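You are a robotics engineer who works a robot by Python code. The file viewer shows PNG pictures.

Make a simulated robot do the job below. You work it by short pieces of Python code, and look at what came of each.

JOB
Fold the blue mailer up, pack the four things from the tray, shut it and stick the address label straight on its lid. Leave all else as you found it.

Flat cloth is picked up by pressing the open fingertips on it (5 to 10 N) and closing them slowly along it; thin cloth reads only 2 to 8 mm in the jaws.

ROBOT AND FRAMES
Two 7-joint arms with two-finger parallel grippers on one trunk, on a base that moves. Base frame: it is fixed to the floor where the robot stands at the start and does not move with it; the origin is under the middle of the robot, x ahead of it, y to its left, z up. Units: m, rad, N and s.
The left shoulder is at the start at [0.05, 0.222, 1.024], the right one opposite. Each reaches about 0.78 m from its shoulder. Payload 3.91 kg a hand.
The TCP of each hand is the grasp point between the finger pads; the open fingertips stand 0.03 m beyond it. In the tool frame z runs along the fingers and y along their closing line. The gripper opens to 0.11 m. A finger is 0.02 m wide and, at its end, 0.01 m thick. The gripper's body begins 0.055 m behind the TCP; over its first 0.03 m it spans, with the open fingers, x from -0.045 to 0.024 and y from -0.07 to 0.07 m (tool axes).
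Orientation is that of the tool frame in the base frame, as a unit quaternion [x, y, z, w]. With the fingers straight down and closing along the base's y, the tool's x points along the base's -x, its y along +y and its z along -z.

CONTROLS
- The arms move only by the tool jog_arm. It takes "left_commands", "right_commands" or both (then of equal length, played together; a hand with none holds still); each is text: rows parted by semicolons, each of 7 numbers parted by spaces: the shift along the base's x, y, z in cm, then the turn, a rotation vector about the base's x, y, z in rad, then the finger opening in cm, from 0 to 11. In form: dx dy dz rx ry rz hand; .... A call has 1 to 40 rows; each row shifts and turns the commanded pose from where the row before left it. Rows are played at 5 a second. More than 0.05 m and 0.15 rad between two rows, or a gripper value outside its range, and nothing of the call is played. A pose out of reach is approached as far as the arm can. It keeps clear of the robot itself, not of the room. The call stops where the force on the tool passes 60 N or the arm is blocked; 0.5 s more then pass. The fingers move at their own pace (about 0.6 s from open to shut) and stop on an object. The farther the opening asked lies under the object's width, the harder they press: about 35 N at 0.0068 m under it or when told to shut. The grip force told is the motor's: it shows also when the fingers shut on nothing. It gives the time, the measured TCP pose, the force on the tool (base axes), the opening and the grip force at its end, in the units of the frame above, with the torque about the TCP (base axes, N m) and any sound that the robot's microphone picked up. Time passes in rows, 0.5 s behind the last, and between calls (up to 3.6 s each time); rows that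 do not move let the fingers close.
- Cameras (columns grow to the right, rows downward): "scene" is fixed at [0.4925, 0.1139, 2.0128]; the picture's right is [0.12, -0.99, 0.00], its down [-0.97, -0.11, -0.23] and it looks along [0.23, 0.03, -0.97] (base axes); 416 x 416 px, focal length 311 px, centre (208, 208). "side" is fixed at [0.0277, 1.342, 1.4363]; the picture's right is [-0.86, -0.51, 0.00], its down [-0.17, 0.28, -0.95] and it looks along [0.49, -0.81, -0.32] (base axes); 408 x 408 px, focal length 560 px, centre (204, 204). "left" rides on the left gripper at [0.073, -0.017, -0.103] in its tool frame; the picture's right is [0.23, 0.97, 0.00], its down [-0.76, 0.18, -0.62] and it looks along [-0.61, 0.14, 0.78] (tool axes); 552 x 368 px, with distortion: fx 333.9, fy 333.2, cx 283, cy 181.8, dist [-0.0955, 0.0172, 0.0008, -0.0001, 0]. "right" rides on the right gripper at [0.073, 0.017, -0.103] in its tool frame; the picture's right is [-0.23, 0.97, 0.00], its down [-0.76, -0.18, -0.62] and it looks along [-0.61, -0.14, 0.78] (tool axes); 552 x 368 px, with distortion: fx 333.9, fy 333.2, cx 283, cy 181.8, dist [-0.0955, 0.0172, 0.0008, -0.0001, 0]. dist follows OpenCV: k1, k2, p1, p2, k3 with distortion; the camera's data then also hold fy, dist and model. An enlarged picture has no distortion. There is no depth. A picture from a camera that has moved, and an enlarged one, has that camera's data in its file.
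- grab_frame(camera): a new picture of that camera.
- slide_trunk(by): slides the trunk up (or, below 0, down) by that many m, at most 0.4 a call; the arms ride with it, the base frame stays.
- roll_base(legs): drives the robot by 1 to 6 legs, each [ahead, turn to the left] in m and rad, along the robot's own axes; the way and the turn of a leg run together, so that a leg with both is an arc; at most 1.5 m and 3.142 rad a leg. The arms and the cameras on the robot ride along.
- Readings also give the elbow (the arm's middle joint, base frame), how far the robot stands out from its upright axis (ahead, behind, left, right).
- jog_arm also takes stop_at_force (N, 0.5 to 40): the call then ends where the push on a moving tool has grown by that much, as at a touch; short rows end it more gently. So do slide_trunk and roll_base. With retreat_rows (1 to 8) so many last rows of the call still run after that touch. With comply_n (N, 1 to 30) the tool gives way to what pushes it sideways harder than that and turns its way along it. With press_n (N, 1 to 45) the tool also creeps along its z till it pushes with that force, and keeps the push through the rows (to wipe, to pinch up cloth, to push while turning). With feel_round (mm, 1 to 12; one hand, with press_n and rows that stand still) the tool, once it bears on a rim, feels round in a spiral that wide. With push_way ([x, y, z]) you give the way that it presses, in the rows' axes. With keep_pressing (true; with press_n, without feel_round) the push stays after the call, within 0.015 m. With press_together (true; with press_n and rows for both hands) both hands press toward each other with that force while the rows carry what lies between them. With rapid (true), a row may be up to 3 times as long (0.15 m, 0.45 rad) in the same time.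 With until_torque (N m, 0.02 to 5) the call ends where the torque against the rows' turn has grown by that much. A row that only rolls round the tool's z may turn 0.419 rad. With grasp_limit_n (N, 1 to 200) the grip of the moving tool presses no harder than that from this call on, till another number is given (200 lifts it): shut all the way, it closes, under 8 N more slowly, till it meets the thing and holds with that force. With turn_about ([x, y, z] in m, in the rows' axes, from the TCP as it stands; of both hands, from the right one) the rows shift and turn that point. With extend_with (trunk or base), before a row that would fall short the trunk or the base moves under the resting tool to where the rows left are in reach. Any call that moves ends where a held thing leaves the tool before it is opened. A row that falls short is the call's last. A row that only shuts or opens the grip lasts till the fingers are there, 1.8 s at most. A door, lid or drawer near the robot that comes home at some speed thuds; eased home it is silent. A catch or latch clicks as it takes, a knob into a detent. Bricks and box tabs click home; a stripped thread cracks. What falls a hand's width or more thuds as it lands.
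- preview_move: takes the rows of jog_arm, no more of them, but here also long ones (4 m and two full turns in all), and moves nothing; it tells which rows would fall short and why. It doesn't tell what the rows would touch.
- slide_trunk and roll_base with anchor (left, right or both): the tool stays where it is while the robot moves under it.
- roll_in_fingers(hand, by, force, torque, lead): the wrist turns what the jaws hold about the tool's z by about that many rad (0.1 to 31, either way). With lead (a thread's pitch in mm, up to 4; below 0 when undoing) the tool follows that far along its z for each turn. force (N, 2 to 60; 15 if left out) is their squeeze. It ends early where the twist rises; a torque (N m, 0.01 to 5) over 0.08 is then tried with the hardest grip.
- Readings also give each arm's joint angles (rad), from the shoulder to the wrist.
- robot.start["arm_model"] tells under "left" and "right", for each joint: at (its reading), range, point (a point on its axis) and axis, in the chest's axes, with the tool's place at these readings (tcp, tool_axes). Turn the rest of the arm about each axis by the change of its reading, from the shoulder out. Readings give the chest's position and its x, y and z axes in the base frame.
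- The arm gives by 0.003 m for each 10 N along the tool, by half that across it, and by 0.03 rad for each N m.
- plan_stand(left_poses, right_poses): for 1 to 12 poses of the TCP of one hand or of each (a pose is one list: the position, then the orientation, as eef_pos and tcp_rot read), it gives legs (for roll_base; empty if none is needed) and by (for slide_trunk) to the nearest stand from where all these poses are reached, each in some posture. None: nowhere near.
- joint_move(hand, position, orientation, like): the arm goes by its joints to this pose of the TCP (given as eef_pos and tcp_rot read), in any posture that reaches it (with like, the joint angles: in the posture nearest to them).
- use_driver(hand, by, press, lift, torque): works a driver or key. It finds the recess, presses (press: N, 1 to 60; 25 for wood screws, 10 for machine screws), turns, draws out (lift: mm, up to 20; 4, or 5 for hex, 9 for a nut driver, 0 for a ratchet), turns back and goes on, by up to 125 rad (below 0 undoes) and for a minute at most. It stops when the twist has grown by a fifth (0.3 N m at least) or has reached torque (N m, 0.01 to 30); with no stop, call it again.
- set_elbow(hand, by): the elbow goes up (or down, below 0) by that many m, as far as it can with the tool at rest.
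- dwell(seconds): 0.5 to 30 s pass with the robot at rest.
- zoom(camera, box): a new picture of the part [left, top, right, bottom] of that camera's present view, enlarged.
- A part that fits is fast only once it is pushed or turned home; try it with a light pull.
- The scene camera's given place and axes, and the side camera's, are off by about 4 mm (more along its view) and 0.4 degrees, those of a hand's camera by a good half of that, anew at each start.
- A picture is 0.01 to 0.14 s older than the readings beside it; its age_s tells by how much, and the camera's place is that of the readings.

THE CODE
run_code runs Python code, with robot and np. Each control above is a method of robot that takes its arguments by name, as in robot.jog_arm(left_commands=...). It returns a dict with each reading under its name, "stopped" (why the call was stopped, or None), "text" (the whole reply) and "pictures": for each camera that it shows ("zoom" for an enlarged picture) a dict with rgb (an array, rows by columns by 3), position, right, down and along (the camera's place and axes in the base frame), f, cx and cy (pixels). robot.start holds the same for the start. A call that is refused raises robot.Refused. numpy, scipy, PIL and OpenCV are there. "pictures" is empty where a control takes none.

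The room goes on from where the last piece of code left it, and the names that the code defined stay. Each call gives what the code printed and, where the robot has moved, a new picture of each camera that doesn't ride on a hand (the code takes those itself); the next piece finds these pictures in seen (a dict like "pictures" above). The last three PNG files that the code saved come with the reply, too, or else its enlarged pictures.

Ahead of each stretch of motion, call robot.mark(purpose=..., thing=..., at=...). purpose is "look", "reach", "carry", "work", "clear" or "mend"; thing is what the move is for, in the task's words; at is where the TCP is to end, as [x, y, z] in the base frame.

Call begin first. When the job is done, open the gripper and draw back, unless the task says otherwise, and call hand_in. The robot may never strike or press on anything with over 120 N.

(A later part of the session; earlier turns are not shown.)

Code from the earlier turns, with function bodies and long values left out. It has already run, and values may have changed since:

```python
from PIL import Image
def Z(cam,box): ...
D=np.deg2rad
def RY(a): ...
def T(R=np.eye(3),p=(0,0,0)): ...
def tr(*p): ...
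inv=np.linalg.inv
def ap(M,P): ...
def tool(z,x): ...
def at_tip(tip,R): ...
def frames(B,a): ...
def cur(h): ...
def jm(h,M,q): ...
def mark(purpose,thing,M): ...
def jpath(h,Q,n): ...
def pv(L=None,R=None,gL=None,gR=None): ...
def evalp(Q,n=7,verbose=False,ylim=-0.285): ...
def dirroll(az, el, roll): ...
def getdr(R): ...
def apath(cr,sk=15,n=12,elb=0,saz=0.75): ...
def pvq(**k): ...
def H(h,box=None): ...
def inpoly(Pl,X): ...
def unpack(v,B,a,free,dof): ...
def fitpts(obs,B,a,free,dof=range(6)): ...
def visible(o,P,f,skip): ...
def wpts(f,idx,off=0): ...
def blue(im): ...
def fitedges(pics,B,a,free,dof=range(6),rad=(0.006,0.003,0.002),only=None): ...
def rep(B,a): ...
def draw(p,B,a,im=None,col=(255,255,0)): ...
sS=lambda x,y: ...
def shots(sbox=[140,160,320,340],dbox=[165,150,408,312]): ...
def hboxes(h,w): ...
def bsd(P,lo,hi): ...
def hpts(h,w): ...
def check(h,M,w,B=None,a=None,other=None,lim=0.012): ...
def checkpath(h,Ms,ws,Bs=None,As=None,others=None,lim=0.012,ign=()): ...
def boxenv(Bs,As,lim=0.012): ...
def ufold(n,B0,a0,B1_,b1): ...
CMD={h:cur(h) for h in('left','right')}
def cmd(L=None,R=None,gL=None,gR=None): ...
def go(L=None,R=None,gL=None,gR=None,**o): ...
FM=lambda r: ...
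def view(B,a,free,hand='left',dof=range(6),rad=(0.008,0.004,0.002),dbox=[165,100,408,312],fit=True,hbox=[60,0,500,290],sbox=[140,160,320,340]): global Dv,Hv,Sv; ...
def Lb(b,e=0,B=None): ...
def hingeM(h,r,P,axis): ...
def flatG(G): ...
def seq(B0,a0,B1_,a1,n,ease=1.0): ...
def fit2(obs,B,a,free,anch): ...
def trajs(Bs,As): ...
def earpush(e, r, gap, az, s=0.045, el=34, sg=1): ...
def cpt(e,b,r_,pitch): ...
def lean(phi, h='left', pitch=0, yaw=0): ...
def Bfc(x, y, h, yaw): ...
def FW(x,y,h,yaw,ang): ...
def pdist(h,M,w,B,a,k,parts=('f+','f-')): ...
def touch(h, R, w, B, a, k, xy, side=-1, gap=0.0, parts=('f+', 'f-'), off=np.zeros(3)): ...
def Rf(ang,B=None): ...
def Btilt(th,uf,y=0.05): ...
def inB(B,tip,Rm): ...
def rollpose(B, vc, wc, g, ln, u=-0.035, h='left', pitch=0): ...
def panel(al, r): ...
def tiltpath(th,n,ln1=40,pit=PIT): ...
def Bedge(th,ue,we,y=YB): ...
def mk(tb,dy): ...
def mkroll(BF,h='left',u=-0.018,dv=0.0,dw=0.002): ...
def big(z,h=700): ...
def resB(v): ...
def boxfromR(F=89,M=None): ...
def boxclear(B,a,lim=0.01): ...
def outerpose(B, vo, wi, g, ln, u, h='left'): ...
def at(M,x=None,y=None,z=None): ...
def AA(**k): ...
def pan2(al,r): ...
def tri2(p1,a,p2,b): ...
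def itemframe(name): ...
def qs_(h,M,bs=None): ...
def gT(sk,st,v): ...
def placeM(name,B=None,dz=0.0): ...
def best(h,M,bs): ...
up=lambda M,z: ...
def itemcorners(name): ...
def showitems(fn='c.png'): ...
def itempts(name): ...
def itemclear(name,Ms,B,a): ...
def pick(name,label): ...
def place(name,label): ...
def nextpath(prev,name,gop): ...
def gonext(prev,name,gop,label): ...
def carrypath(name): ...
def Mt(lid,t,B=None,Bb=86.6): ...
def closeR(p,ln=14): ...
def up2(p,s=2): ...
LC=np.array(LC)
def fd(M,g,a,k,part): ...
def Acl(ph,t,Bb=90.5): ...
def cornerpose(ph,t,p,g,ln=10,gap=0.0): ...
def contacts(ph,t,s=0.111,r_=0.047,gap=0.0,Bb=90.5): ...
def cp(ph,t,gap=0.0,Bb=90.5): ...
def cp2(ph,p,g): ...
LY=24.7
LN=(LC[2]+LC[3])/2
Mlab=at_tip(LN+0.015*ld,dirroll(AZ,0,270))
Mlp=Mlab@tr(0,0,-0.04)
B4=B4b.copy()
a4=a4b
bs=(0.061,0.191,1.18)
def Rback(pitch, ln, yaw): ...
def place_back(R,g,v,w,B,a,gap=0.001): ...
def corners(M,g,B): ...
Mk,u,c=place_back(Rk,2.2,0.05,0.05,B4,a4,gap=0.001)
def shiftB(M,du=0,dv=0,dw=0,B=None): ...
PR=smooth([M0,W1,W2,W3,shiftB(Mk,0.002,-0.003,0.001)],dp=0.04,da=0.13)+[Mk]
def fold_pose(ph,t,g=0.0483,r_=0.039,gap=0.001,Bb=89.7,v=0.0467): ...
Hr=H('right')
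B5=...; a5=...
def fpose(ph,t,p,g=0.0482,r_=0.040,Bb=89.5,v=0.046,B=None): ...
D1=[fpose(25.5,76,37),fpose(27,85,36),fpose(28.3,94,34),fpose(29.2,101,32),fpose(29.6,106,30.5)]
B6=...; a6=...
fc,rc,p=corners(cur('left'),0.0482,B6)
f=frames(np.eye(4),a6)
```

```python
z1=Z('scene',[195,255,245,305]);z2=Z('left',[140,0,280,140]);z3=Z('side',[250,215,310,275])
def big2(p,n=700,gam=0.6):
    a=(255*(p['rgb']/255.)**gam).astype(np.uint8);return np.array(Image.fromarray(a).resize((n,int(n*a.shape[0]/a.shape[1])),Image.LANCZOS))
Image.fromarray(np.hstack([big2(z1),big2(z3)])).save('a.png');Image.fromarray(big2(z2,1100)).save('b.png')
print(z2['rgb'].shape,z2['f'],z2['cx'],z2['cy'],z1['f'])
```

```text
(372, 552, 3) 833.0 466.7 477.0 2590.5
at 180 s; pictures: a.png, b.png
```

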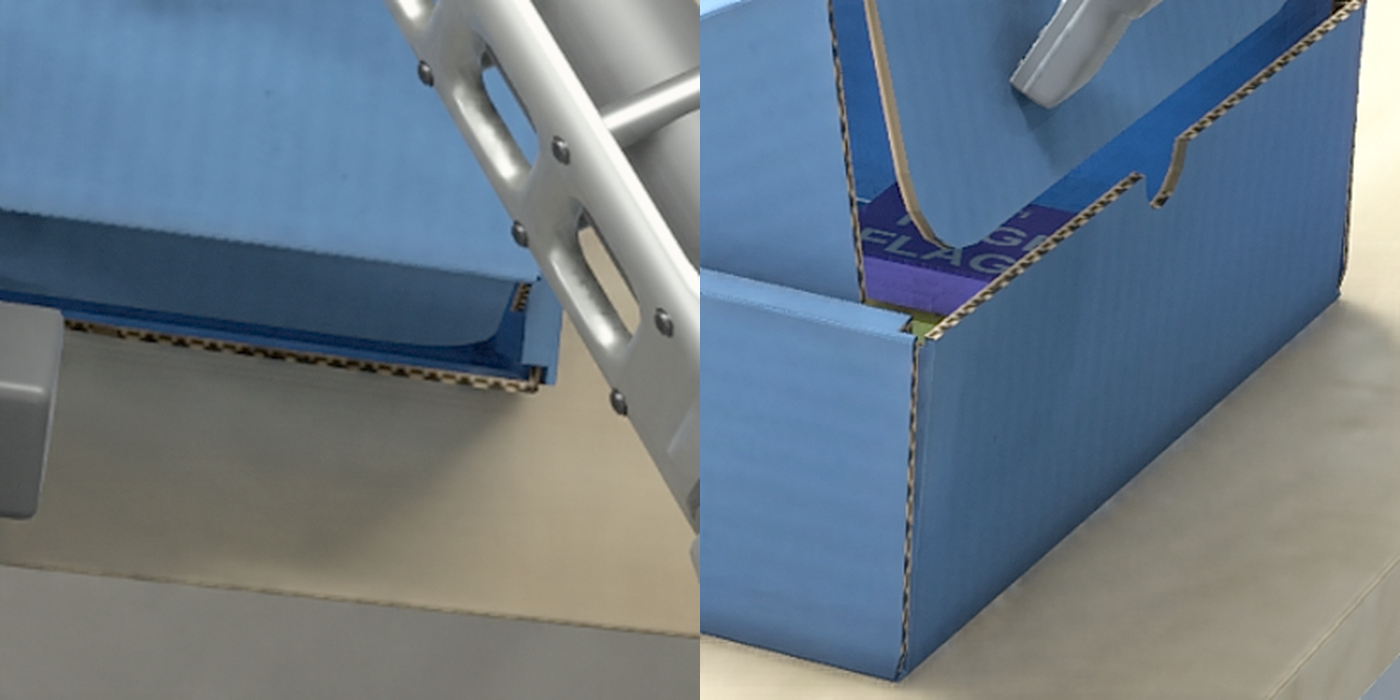

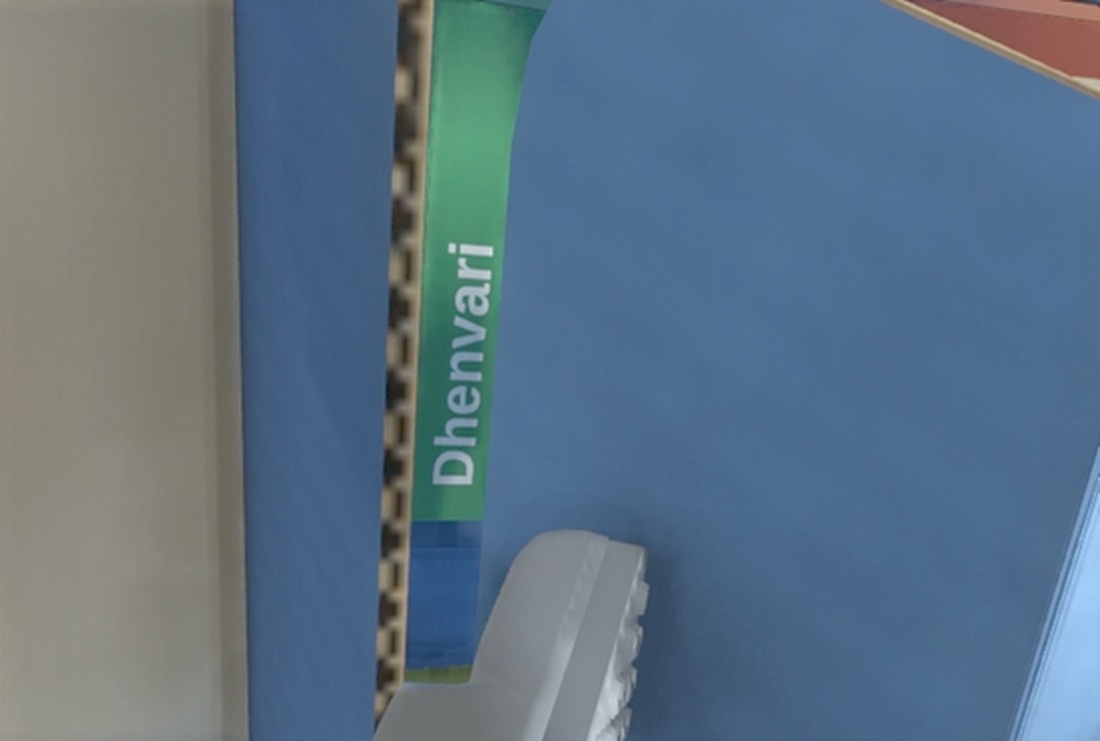

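```python
def rotlid(M,deg,B=None):
    B=B6 if B is None else B
    Hh=B@tr(0.0745,0,0.0735)
    return Hh@T(RY(D(-deg)))@inv(Hh)@M
D2=[rotlid(CMD['left'],d) for d in(2.7,5.4,7.6)]
for M in D2:print([np.round(x,4) for x in corners(M,0.0487,B6)])
mark('work','blue mailer (lower the lid, tuck flap in)',D2[-1])
r=go(L=D2,stop_at_force=10)
B7,a7=view(B6,Acl(22.3,104,89.5),['lid','tuck','B','F'],hand='left',dof=(0,1,5),rad=(0.004,0.002),dbox=[160,110,378,328],sbox=[120,160,300,340],hbox=[0,0,552,368])
fc,rc,p=corners(cur('left'),0.0487,B7);print(fc,rc,p)
f=frames(np.eye(4),a7);print('front corner in tuck',ap(inv(f['tuck']),fc),'rear in lid',ap(inv(f['lid']),rc),'tip',ap(f['tuck'],(0.066,0,0)))
z1=Z('scene',[195,255,245,305]);z3=Z('side',[250,215,310,275])
Image.fromarray(np.hstack([big2(z1),big2(z3)])).save('c.png')
```

```text
[array([-0.0628,  0.0456,  0.0995]), array([-0.022 ,  0.0457,  0.1261]), np.float64(33.2)]
[array([-0.0638,  0.0456,  0.093 ]), array([-0.0244,  0.0457,  0.1215]), np.float64(35.9)]
[array([-0.0645,  0.0456,  0.0876]), array([-0.0262,  0.0457,  0.1177]), np.float64(38.1)]
t 181.7 stopped None chest [0.0606, 0.1901, 1.1842]
  left [0.5144, 0.1863, 0.9855] F [-2.1, 1.3, 1.5] M [0.06, 0.08, 0.02] w 0.0465 gf 2.7 q [1.59, 0.26, -1.751, 1.923, 0.867, -1.491, 0.171] el [0.4033, 0.4716, 1.186]
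  right [0.6784, 0.1764, 0.9352] F [2.6, -0.5, 0.0] M [-0.03, 0.0, -0.03] w 0.0217 gf 0.1 q [1.587, 0.124, -1.998, 0.792, 2.203, -0.908, 2.018] el [0.4095, -0.047, 1.1808]
  >> left joints allow a turn about the tool's z of: [3.665, -4.014]
   err left [ 0.4 -1.1 -0.3] mm 0.009 rad
edges [165, 286, 52] med mm 0.36
box [0.5776 0.1406 0.8595] rpy [ 0.    0.   -0.76] {'F': 89.5, 'B': 89.7, 'lid': 68.0, 'tuck': 104.3, 'eFL': 90.0, 'eFR': 90.0, 'eBL': 90.0, 'eBR': 90.0, 'wL': 90.0, 'wR': 89.0, 'oL': 90.0, 'oR': 90.0, 'bL': 90.0, 'bR': 90.0, 'iL': 90.0, 'iR': 90.0}
[-0.0647  0.0449  0.0874] [-0.0262  0.0451  0.1171] 37.68859578188704
front corner in tuck [ 0.0411  0.0449 -0.0001] rear in lid [ 0.1096  0.0451 -0.0023] tip [-0.0681  0.      0.0627]
at 182 s; pictures: scene, side, a.png, b.png, c.png
```

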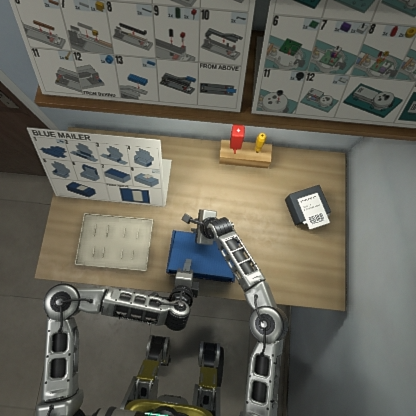

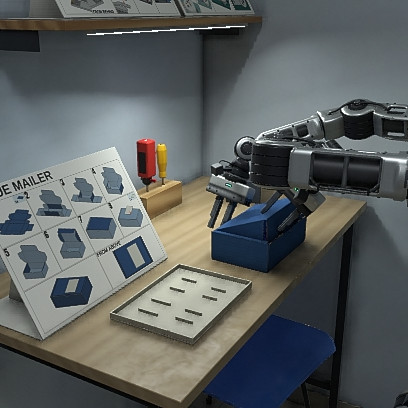

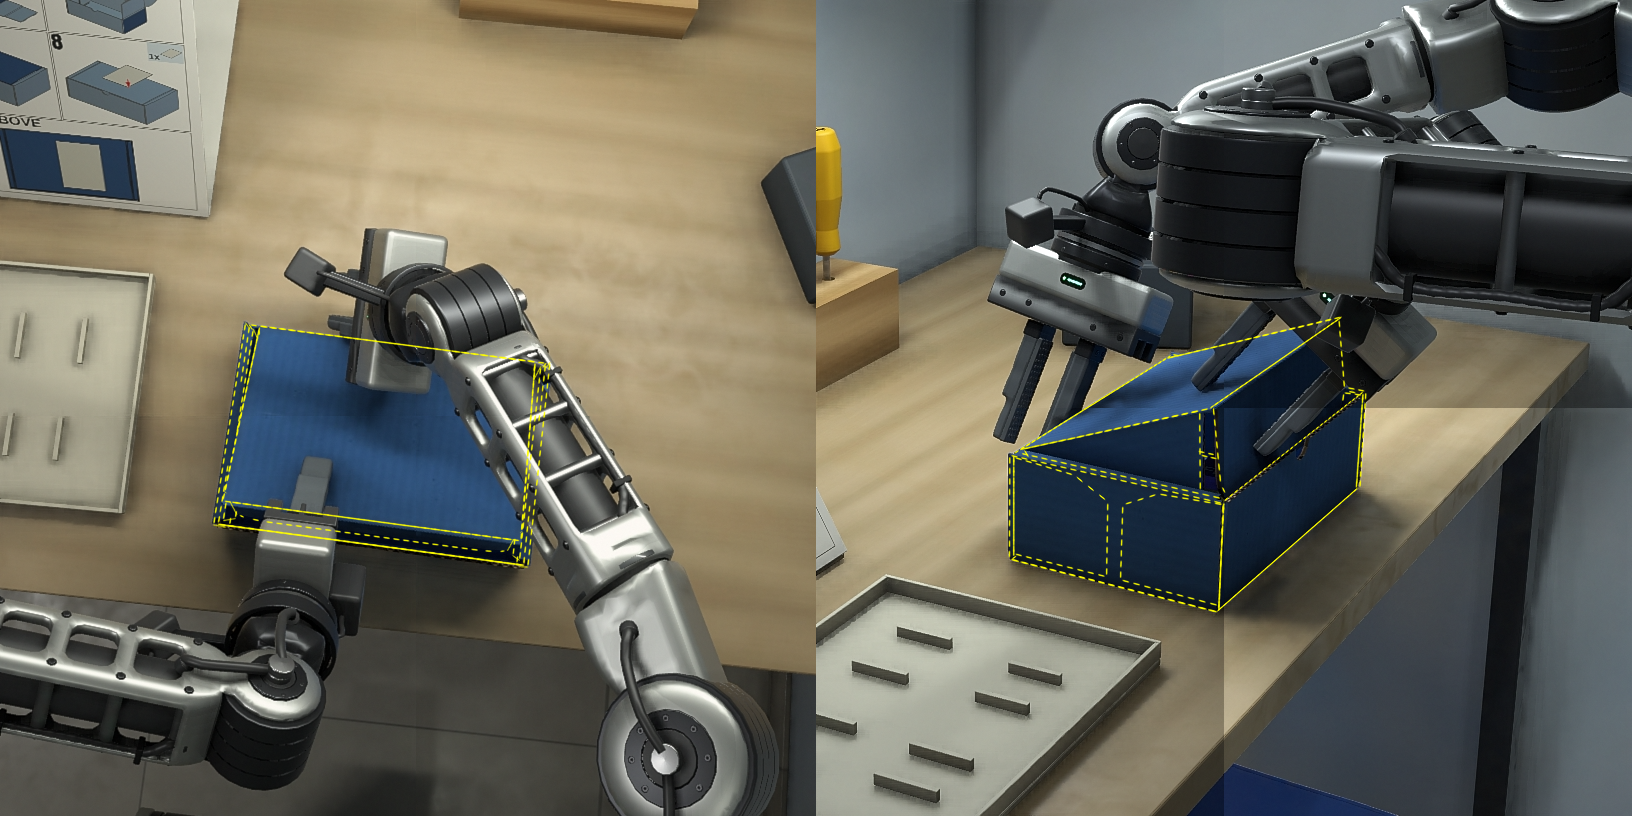

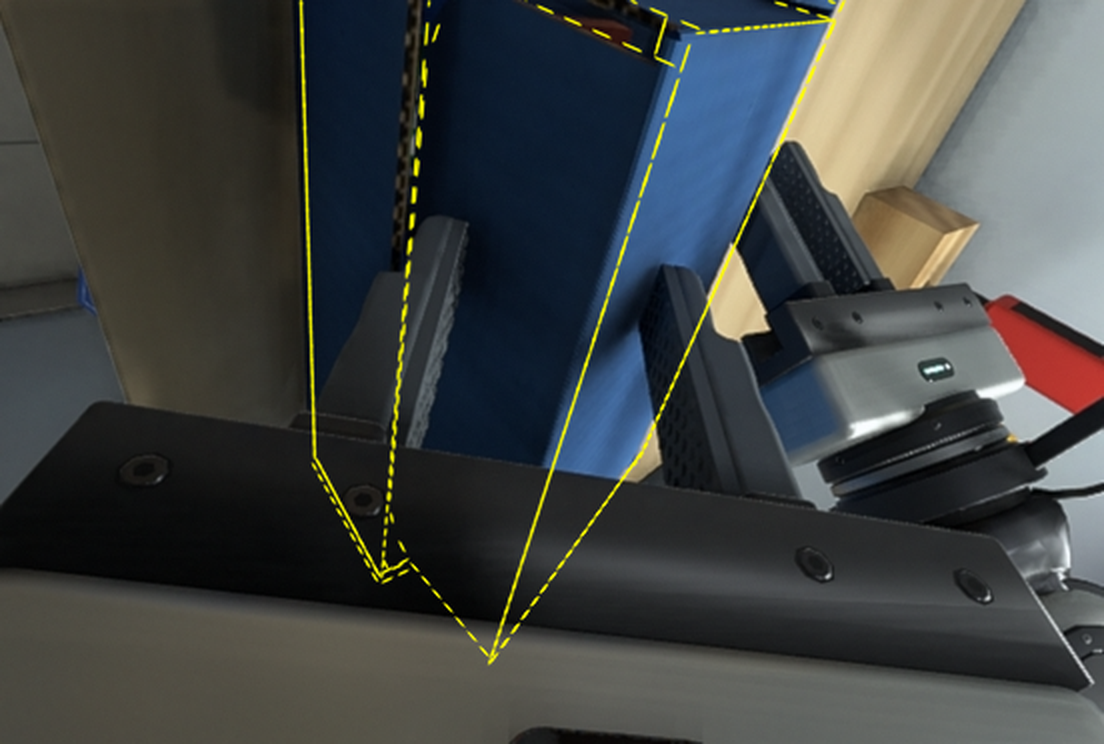

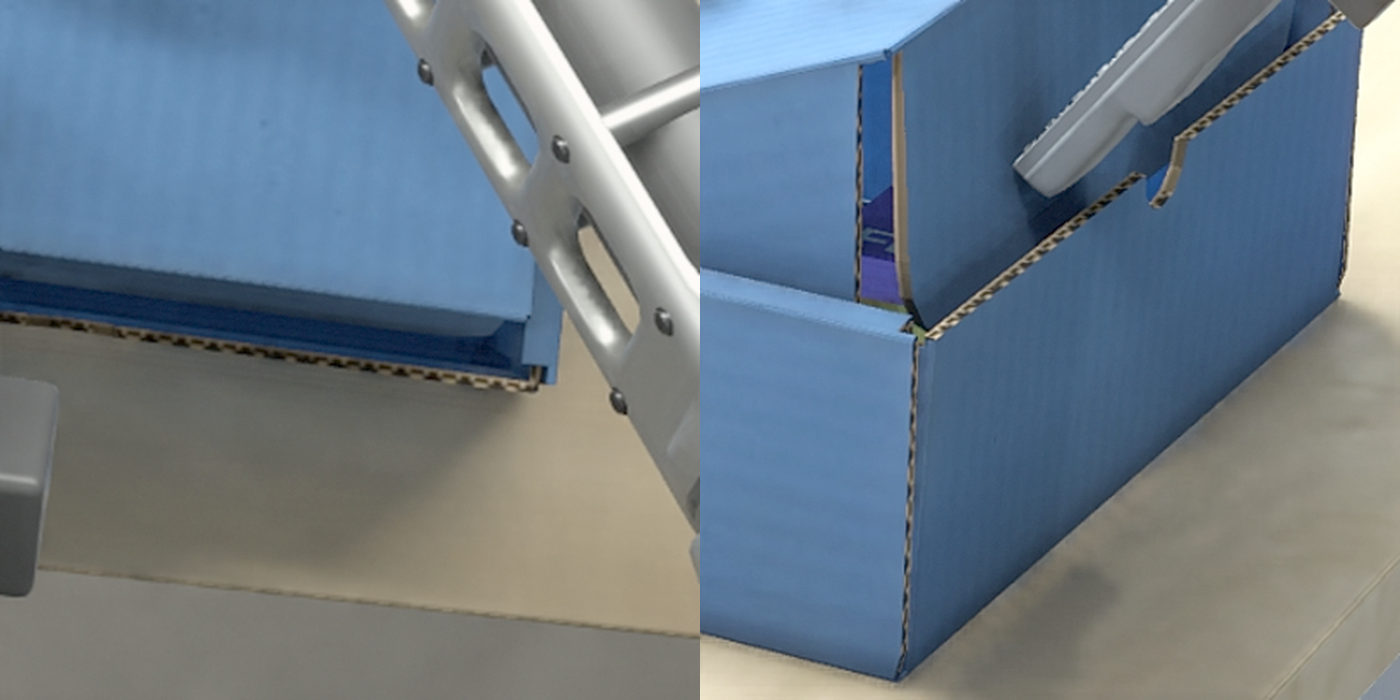

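```python
def rpose(ph,p,g,s=0.109,v=0.0455,B=None,Bb=89.6):
    B=B7 if B is None else B
    f=frames(np.eye(4),Acl(ph,90,Bb));rc=ap(f['lid'],(s,v,-0.0018))
    e=np.array([np.cos(D(p)),0,np.sin(D(p))]);R=B[:3,:3]@RY(D(-p))@tool((0,0,-1),(0,1,0))
    return at_tip(ap(B,rc-g/200*e),R)
st=[(21.8,33,5.3),(20.3,28,5.9),(17,25,5.9),(12,23,5.9),(7,22,5.9),(3,21,5.9)]
D3=[rpose(*s) for s in st];G3=[s[2] for s in st]
for M,s in zip(D3,st):
    print(s,[np.round(x,4) for x in corners(M,s[2]/100,B7)],check('left',M,s[2]/100,B7,Acl(s[0],min(100,90+s[0]*0.5),89.6),('right',cur('right'),0.022),0.012),best('left',M,bs))
D4=[rpose(ph,21,5.9) for ph in(1,-1,-2.5)]
pv(L=D3+D4,gL=G3+[5.9]*3)
```

```text
(21.8, 33, 5.3) [array([-0.0705,  0.0455,  0.0868]), array([-0.026 ,  0.0455,  0.1156]), np.float64(33.0)] {'f-:F': 8, 'f+:lid': 1, 'f-:tuck': 2} 4:0.62(q4 1.9,psi 120)
(20.3, 28, 5.9) [array([-0.0792,  0.0455,  0.0853]), array([-0.0271,  0.0455,  0.113 ]), np.float64(28.0)] {'f-:F': 11, 'f+:lid': 1, 'f-:tuck': 10} 2:0.63(q4 1.8,psi 120)
(17, 25, 5.9) [array([-0.0827,  0.0455,  0.0822]), array([-0.0292,  0.0455,  0.1071]), np.float64(25.0)] {'f-:F': 11, 'f+:lid': 1} 2:0.63(q4 1.8,psi 120)
(12, 23, 5.9) [array([-0.086 ,  0.0455,  0.0749]), array([-0.0317,  0.0455,  0.0979]), np.float64(23.0)] {'f-:F': 11, 'f+:lid': 1} 2:0.62(q4 1.8,psi 120)
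(7, 22, 5.9) [array([-0.0882,  0.0455,  0.0665]), array([-0.0335,  0.0455,  0.0886]), np.float64(22.0)] {'f+:lid': 1} 2:0.62(q4 1.8,psi 120)
(3, 21, 5.9) [array([-0.0893,  0.0455,  0.0599]), array([-0.0342,  0.0455,  0.081 ]), np.float64(21.0)] {'f+:lid': 1} 2:0.61(q4 1.8,psi 120)
preview: every row is in reach
at 182 s; pictures: scene, side
```

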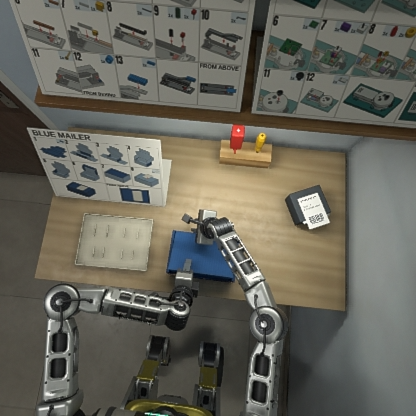

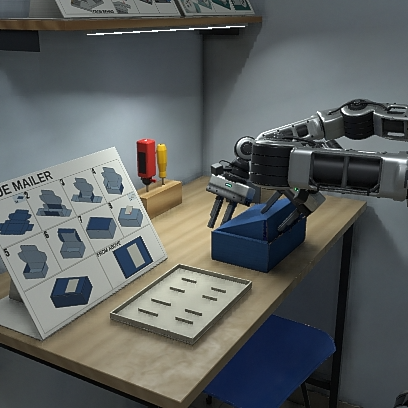

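```python
mark('work','blue mailer (press the lid shut)',D4[-1])
r=go(L=D3+D4,gL=G3+[5.9]*3,stop_at_force=12)
if r['stopped']:CMD['left']=cur('left');CMD['right']=cur('right')
fc,rc,p=corners(cur('left'),0.059,B7);print(fc,rc,p)
B8,a8=view(B7,Acl(-1,89,89.6),['lid','B','F'],hand='left',dof=(0,1,5),rad=(0.004,0.002),dbox=[160,110,378,328],sbox=[120,160,300,340],hbox=[0,0,552,368])
z1=Z('scene',[195,255,245,305]);z3=Z('side',[205,195,315,305])
Image.fromarray(np.hstack([big2(z1),big2(z3)])).save('c.png')
```

```text
t 184.1 stopped None chest [0.059, 0.1914, 1.1839]
  left [0.5045, 0.186, 0.9497] F [-0.1, 0.9, 5.3] M [-0.01, -0.21, 0.03] w 0.0589 gf 0.4 q [1.508, 0.258, -1.691, 1.772, 1.112, -1.438, -0.012] el [0.4018, 0.4709, 1.1626]
  right [0.6769, 0.1759, 0.9367] F [0.7, 0.7, -0.7] M [-0.02, 0.01, -0.01] w 0.022 gf 0.0 q [1.588, 0.126, -1.998, 0.799, 2.201, -0.906, 2.018] el [0.4092, -0.0514, 1.1805]
  >> left joints allow a turn about the tool's z of: [3.142, -3.665]
   err left [-0.9 -1.   2.2] mm 0.003 rad
[-0.0904  0.0445  0.0516] [-0.0354  0.0446  0.0728] 21.109555655586956
edges [83, 223, 20] med mm 0.37
box [0.5748 0.1413 0.8595] rpy [ 0.    0.   -0.18] {'F': 92.2, 'B': 89.6, 'lid': 91.9, 'tuck': 89.0, 'eFL': 90.0, 'eFR': 90.0, 'eBL': 90.0, 'eBR': 90.0, 'wL': 90.0, 'wR': 89.0, 'oL': 90.0, 'oR': 90.0, 'bL': 90.0, 'bR': 90.0, 'iL': 90.0, 'iR': 90.0}
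at 184 s; pictures: scene, side, a.png, b.png, c.png
```

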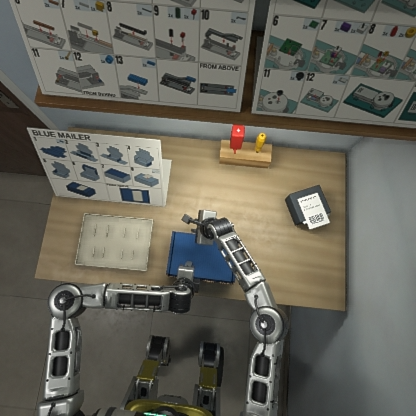

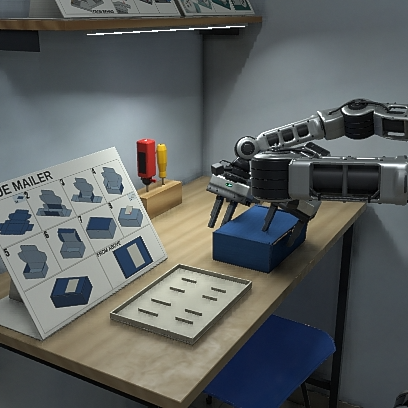

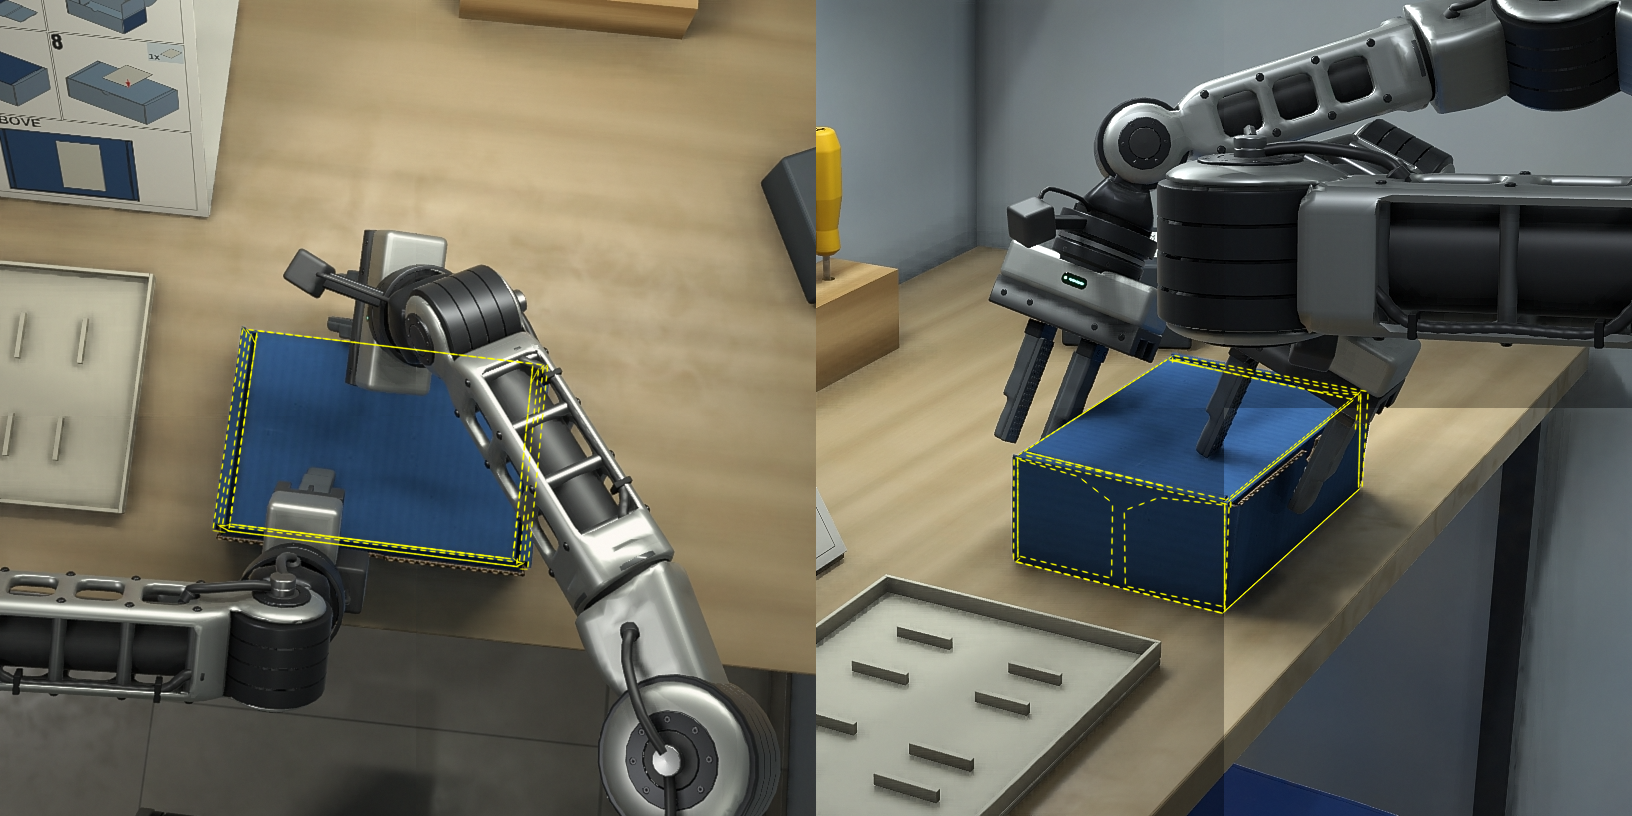

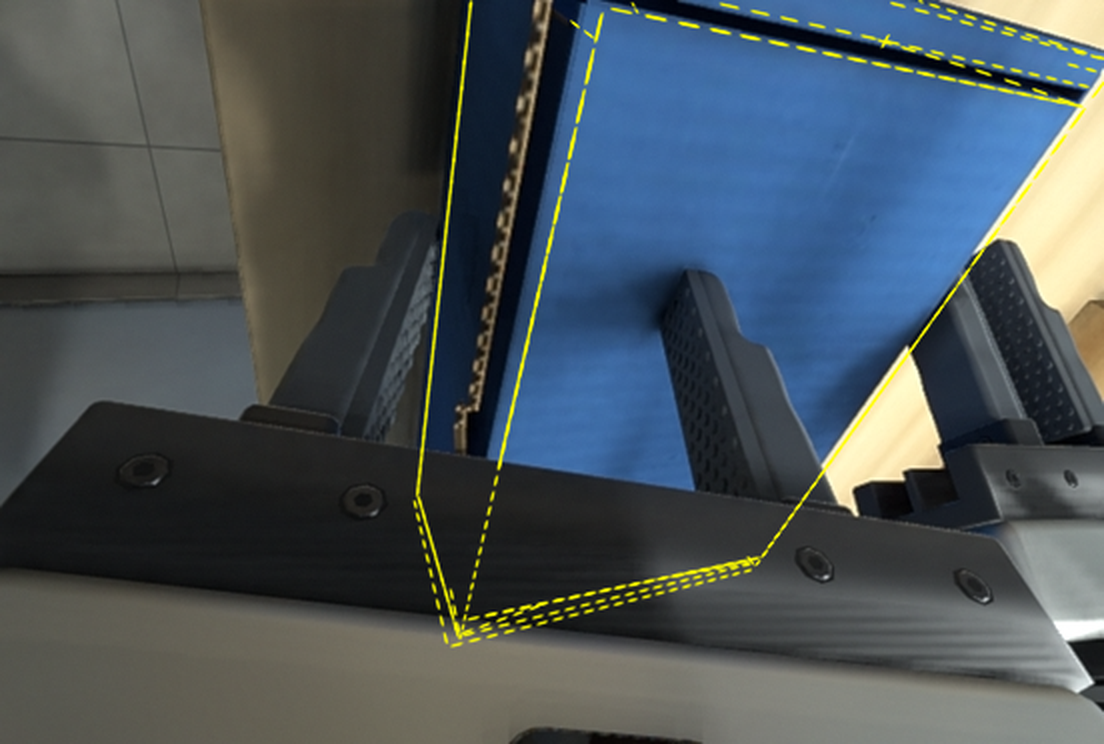

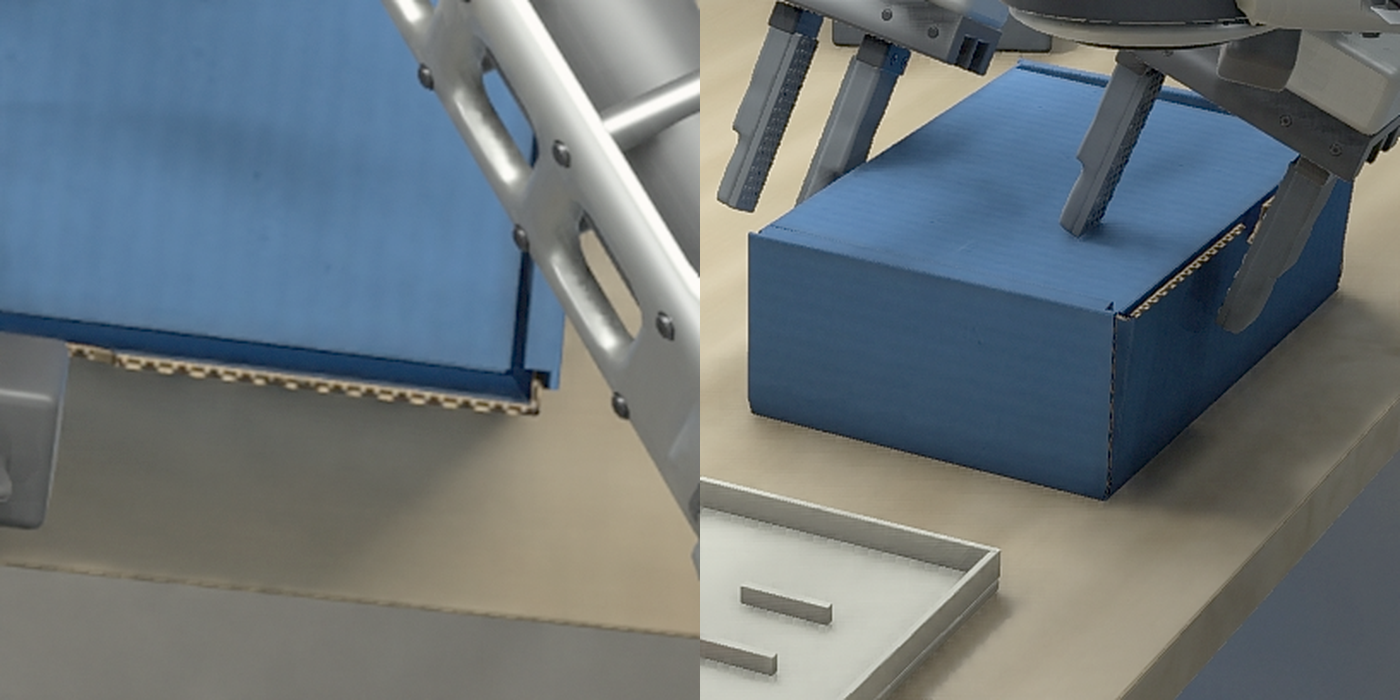

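```python
Mc=CMD['left'].copy();yv=Mc[:3,1]
gs=[5.57,5.24,4.91,4.58]
D5=[T(Mc[:3,:3],Mc[:3,3]+yv*(5.9-g)/200) for g in gs]
print([np.round(x,4) for x in corners(D5[-1],0.0458,B8)])
mark('work','blue mailer (press the front wall home on the tuck flap)',D5[-1])
r=go(L=D5,gL=gs)
fc,rc,p=corners(cur('left'),r['left_gripper_width'],B8);print(fc,rc,p)
z1=Z('scene',[195,255,245,305]);z3=Z('side',[205,195,315,305])
Image.fromarray(np.hstack([big2(z1),big2(z3)])).save('c.png')
```

```text
[array([-0.0739,  0.0456,  0.0541]), array([-0.0312,  0.0451,  0.0705]), np.float64(20.999)]
t 185.3 stopped None chest [0.059, 0.1913, 1.1837]
  left [0.5095, 0.1853, 0.9521] F [-3.1, 0.5, 4.7] M [-0.01, -0.12, 0.04] w 0.0468 gf 4.4 q [1.511, 0.253, -1.686, 1.751, 1.124, -1.44, -0.031] el [0.4042, 0.4693, 1.1647]
  right [0.6768, 0.1758, 0.9365] F [0.1, -0.2, 0.0] M [0.02, -0.01, -0.02] w 0.022 gf 0.0 q [1.588, 0.126, -1.998, 0.799, 2.201, -0.906, 2.018] el [0.4092, -0.0514, 1.1805]
  >> left joints allow a turn about the tool's z of: [2.967, -3.665]
   err left [-2.1 -1.6  2.3] mm 0.007 rad
[-0.0766  0.044   0.0562] [-0.0329  0.0437  0.0729] 20.856115666718207
at 185 s; pictures: scene, side, c.png
```

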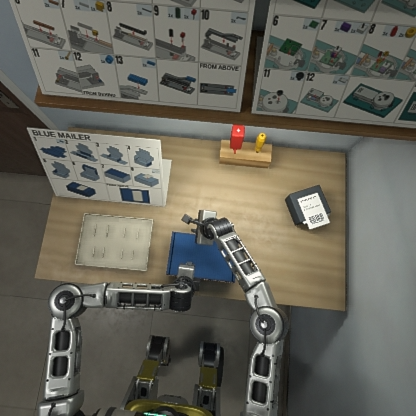

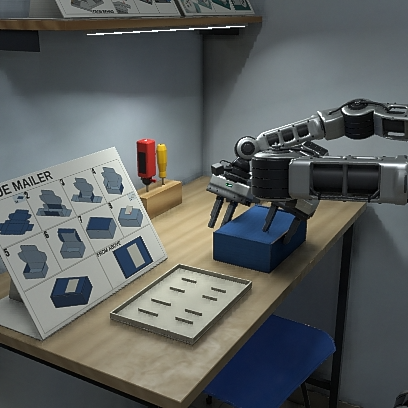

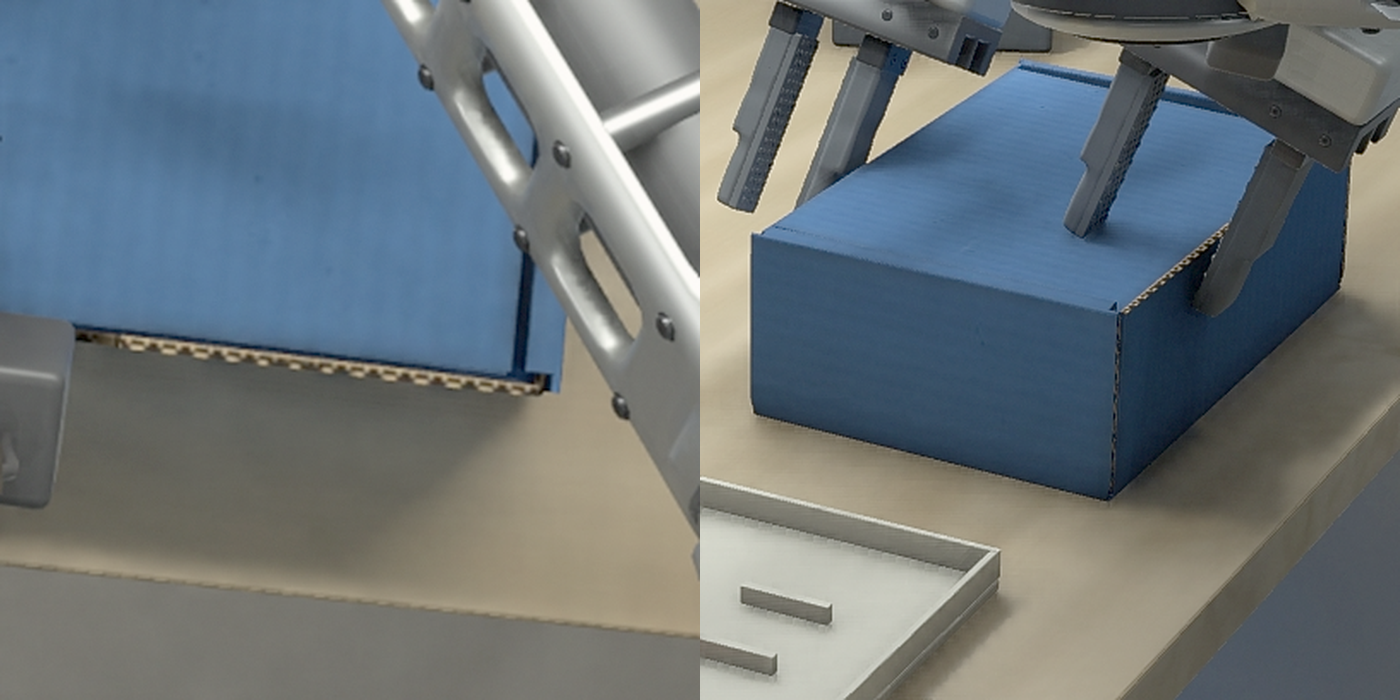

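```python
Mc=CMD['left'].copy()
D6=[shiftB(Mc,-0.003,0,0.003,B8),shiftB(Mc,-0.006,0,0.009,B8),shiftB(Mc,-0.008,0,0.018,B8)]
mark('clear','blue mailer (let go of the shut lid)',D6[-1])
r=go(L=D6)
z1=Z('scene',[195,255,245,305]);z3=Z('side',[205,195,315,305])
Image.fromarray(np.hstack([big2(z1),big2(z3)])).save('c.png')
Image.fromarray(H('left')['rgb']).resize((1104,736),Image.LANCZOS).save('b.png')
```

```text
t 186.3 stopped None chest [0.0611, 0.1916, 1.1833]
  left [0.5023, 0.1853, 0.9669] F [0.5, 0.3, -0.7] M [0.0, -0.03, 0.01] w 0.0456 gf 0.1 q [1.536, 0.258, -1.66, 1.782, 1.155, -1.475, -0.021] el [0.4062, 0.4706, 1.1735]
  right [0.6773, 0.1758, 0.9363] F [-0.1, -0.3, -0.5] M [0.0, 0.0, 0.0] w 0.022 gf 0.0 q [1.588, 0.126, -1.998, 0.799, 2.201, -0.906, 2.018] el [0.4092, -0.0514, 1.1805]
  >> left joints allow a turn about the tool's z of: [2.967, -3.491]
   err left [-1.3 -1.7 -0.9] mm 0.01 rad
at 186 s; pictures: scene, side, c.png, b.png
```

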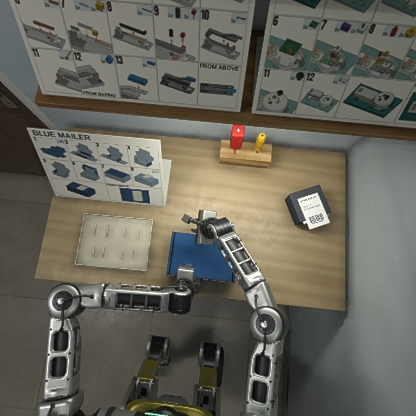

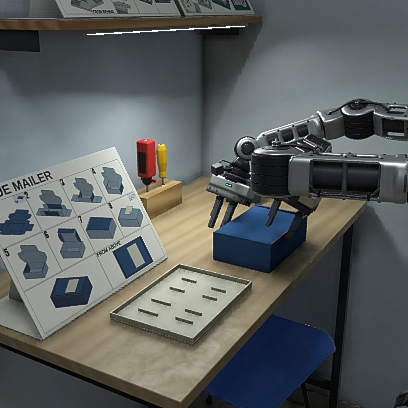

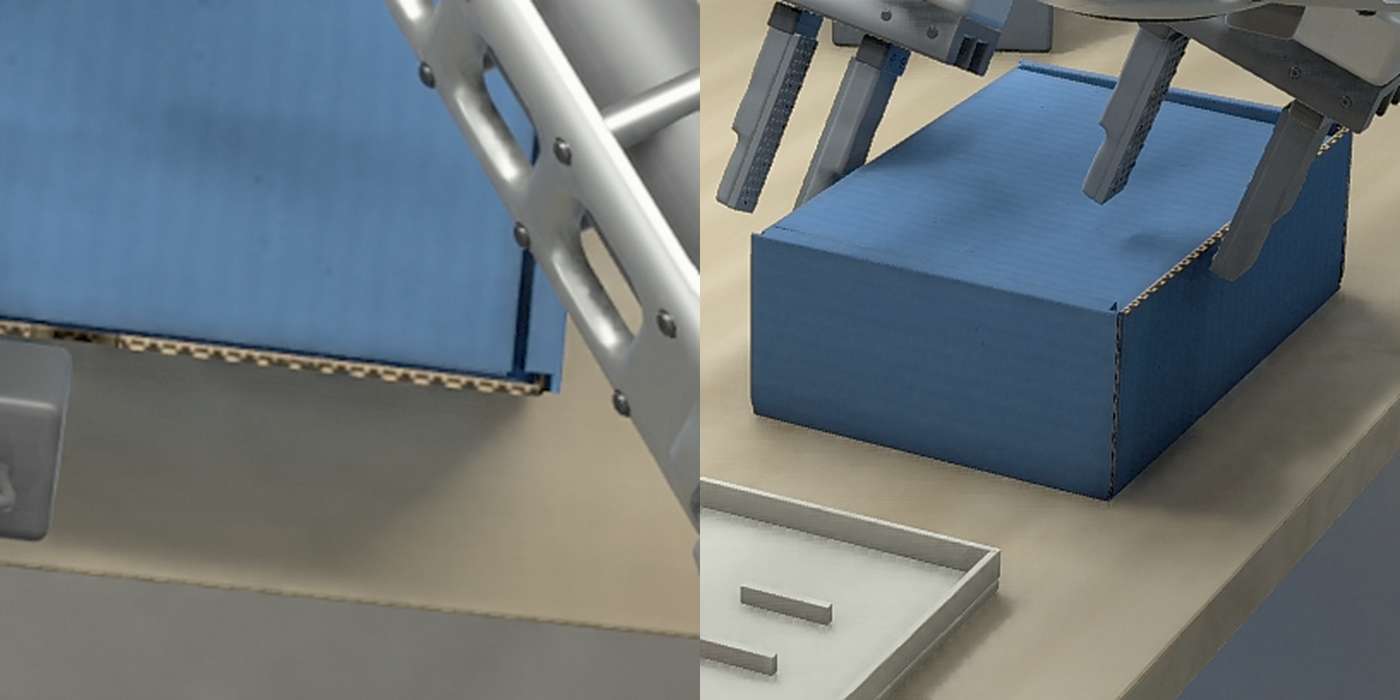

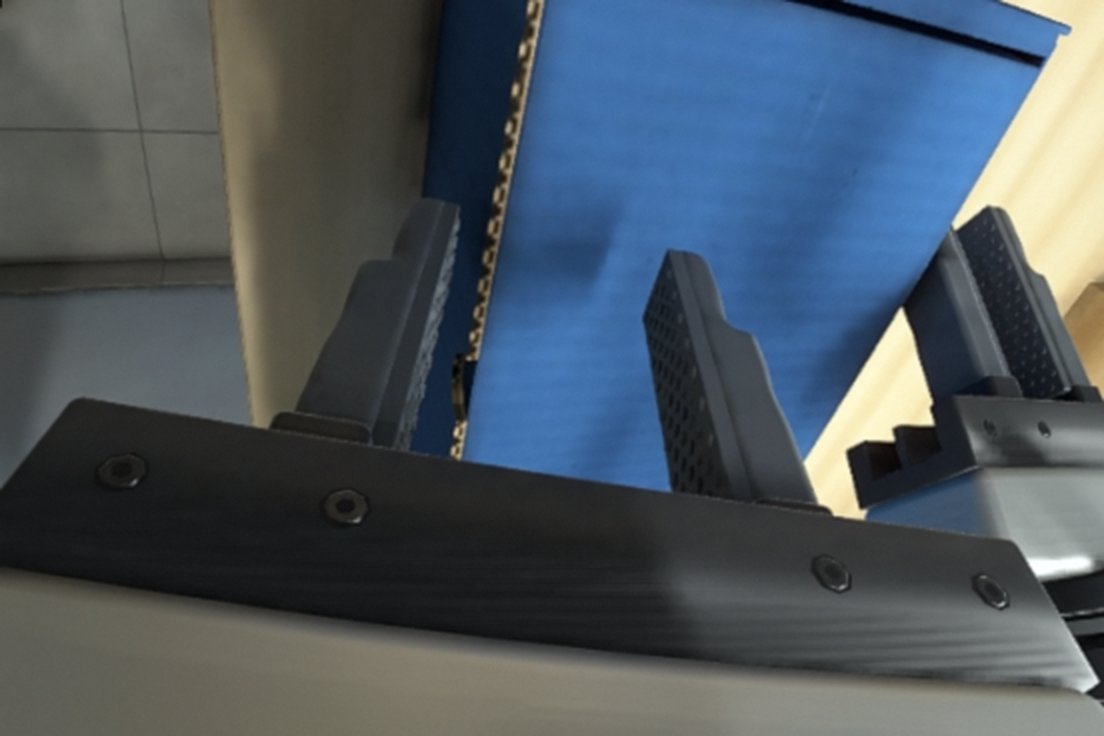

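```python
ASH=AA(F=90,B=89.6,lid=91.7,tuck=89,wL=90,wR=89)
B9,a9=view(B8,ASH,['lid'],hand='left',dof=(0,1,5),rad=(0.004,0.002),dbox=[160,110,378,328],sbox=[120,160,300,340],hbox=[0,0,552,368])
print(LC,LN,LY,Mlab.round(4),Mlp.round(4))
for pitch in(5,10,15):
  for az in(-12,):
    R=dirroll(az,-pitch,270);M=at_tip(ap(B9,(-0.040,0,0.0735+0.012)),R)
    print(pitch,M[:3,3].round(3),best('right',M,bs),check('right',M,0.0,B9,a9,None,0.012))
for nm,R in(('camleft p10',RY(D(-10))@tool((0,0,-1),(0,1,0))),('camleft p0',tool((0,0,-1),(0,1,0))),('camnear',lean(0,'left',10)),('camnear0',lean(0,'left',0)),('camfar',tool((0,0,-1),(1,0,0)))):
    for u in(0.05,-0.045):
        M=at_tip(ap(B9,(u,0,0.075)),R);print(nm,u,best('left',M,bs))
```

```text
edges [133, 296, 38] med mm 0.55
box [0.5743 0.1404 0.8595] rpy [0.   0.   0.28] {'F': 90.0, 'B': 89.6, 'lid': 92.1, 'tuck': 89.0, 'eFL': 90.0, 'eFR': 90.0, 'eBL': 90.0, 'eBR': 90.0, 'wL': 90.0, 'wR': 89.0, 'oL': 90.0, 'oR': 90.0, 'bL': 90.0, 'bR': 90.0, 'iL': 90.0, 'iR': 90.0}
[[ 0.8157 -0.1721  0.9324]
 [ 0.848  -0.2405  0.9335]
 [ 0.7442 -0.2884  0.9334]
 [ 0.7121 -0.2197  0.9325]] [ 0.7281 -0.254   0.933 ] 24.7 [[-0.225   0.      0.9744  0.7125]
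 [ 0.9744 -0.      0.225  -0.2545]
 [ 0.      1.      0.      0.933 ]
 [ 0.      0.      0.      1.    ]] [[-0.225   0.      0.9744  0.6736]
 [ 0.9744 -0.      0.225  -0.2635]
 [ 0.      1.      0.      0.933 ]
 [ 0.      0.      0.      1.    ]]
5 [0.505 0.146 0.948] 7:0.31(q4 1.9,psi 15) {'f-:F': -2, 'f-:lid': 2, 'f-:tuck': 2}
10 [0.505 0.146 0.95 ] 2:0.40(q4 2.0,psi 15) {'f-:F': 1, 'f-:lid': 5, 'f-:tuck': 5}
15 [0.506 0.146 0.953] 2:0.38(q4 2.0,psi 15) {'f-:F': 4, 'f-:lid': 5, 'f-:tuck': 8}
camleft p10 0.05 2:0.30(q4 0.9,psi 90)
camleft p10 -0.045 2:0.48(q4 1.4,psi 105)
camleft p0 0.05 2:0.11(q4 0.4,psi 90)
camleft p0 -0.045 2:0.43(q4 1.2,psi 105)
camnear 0.05 2:0.30(q4 0.9,psi 90)
camnear -0.045 2:0.48(q4 1.4,psi 105)
camnear0 0.05 2:0.11(q4 0.4,psi 90)
camnear0 -0.045 2:0.43(q4 1.2,psi 105)
camfar 0.05 2:0.11(q4 0.4,psi 90)
camfar -0.045 2:0.43(q4 1.2,psi 105)
at 186 s; pictures: a.png, b.png
```

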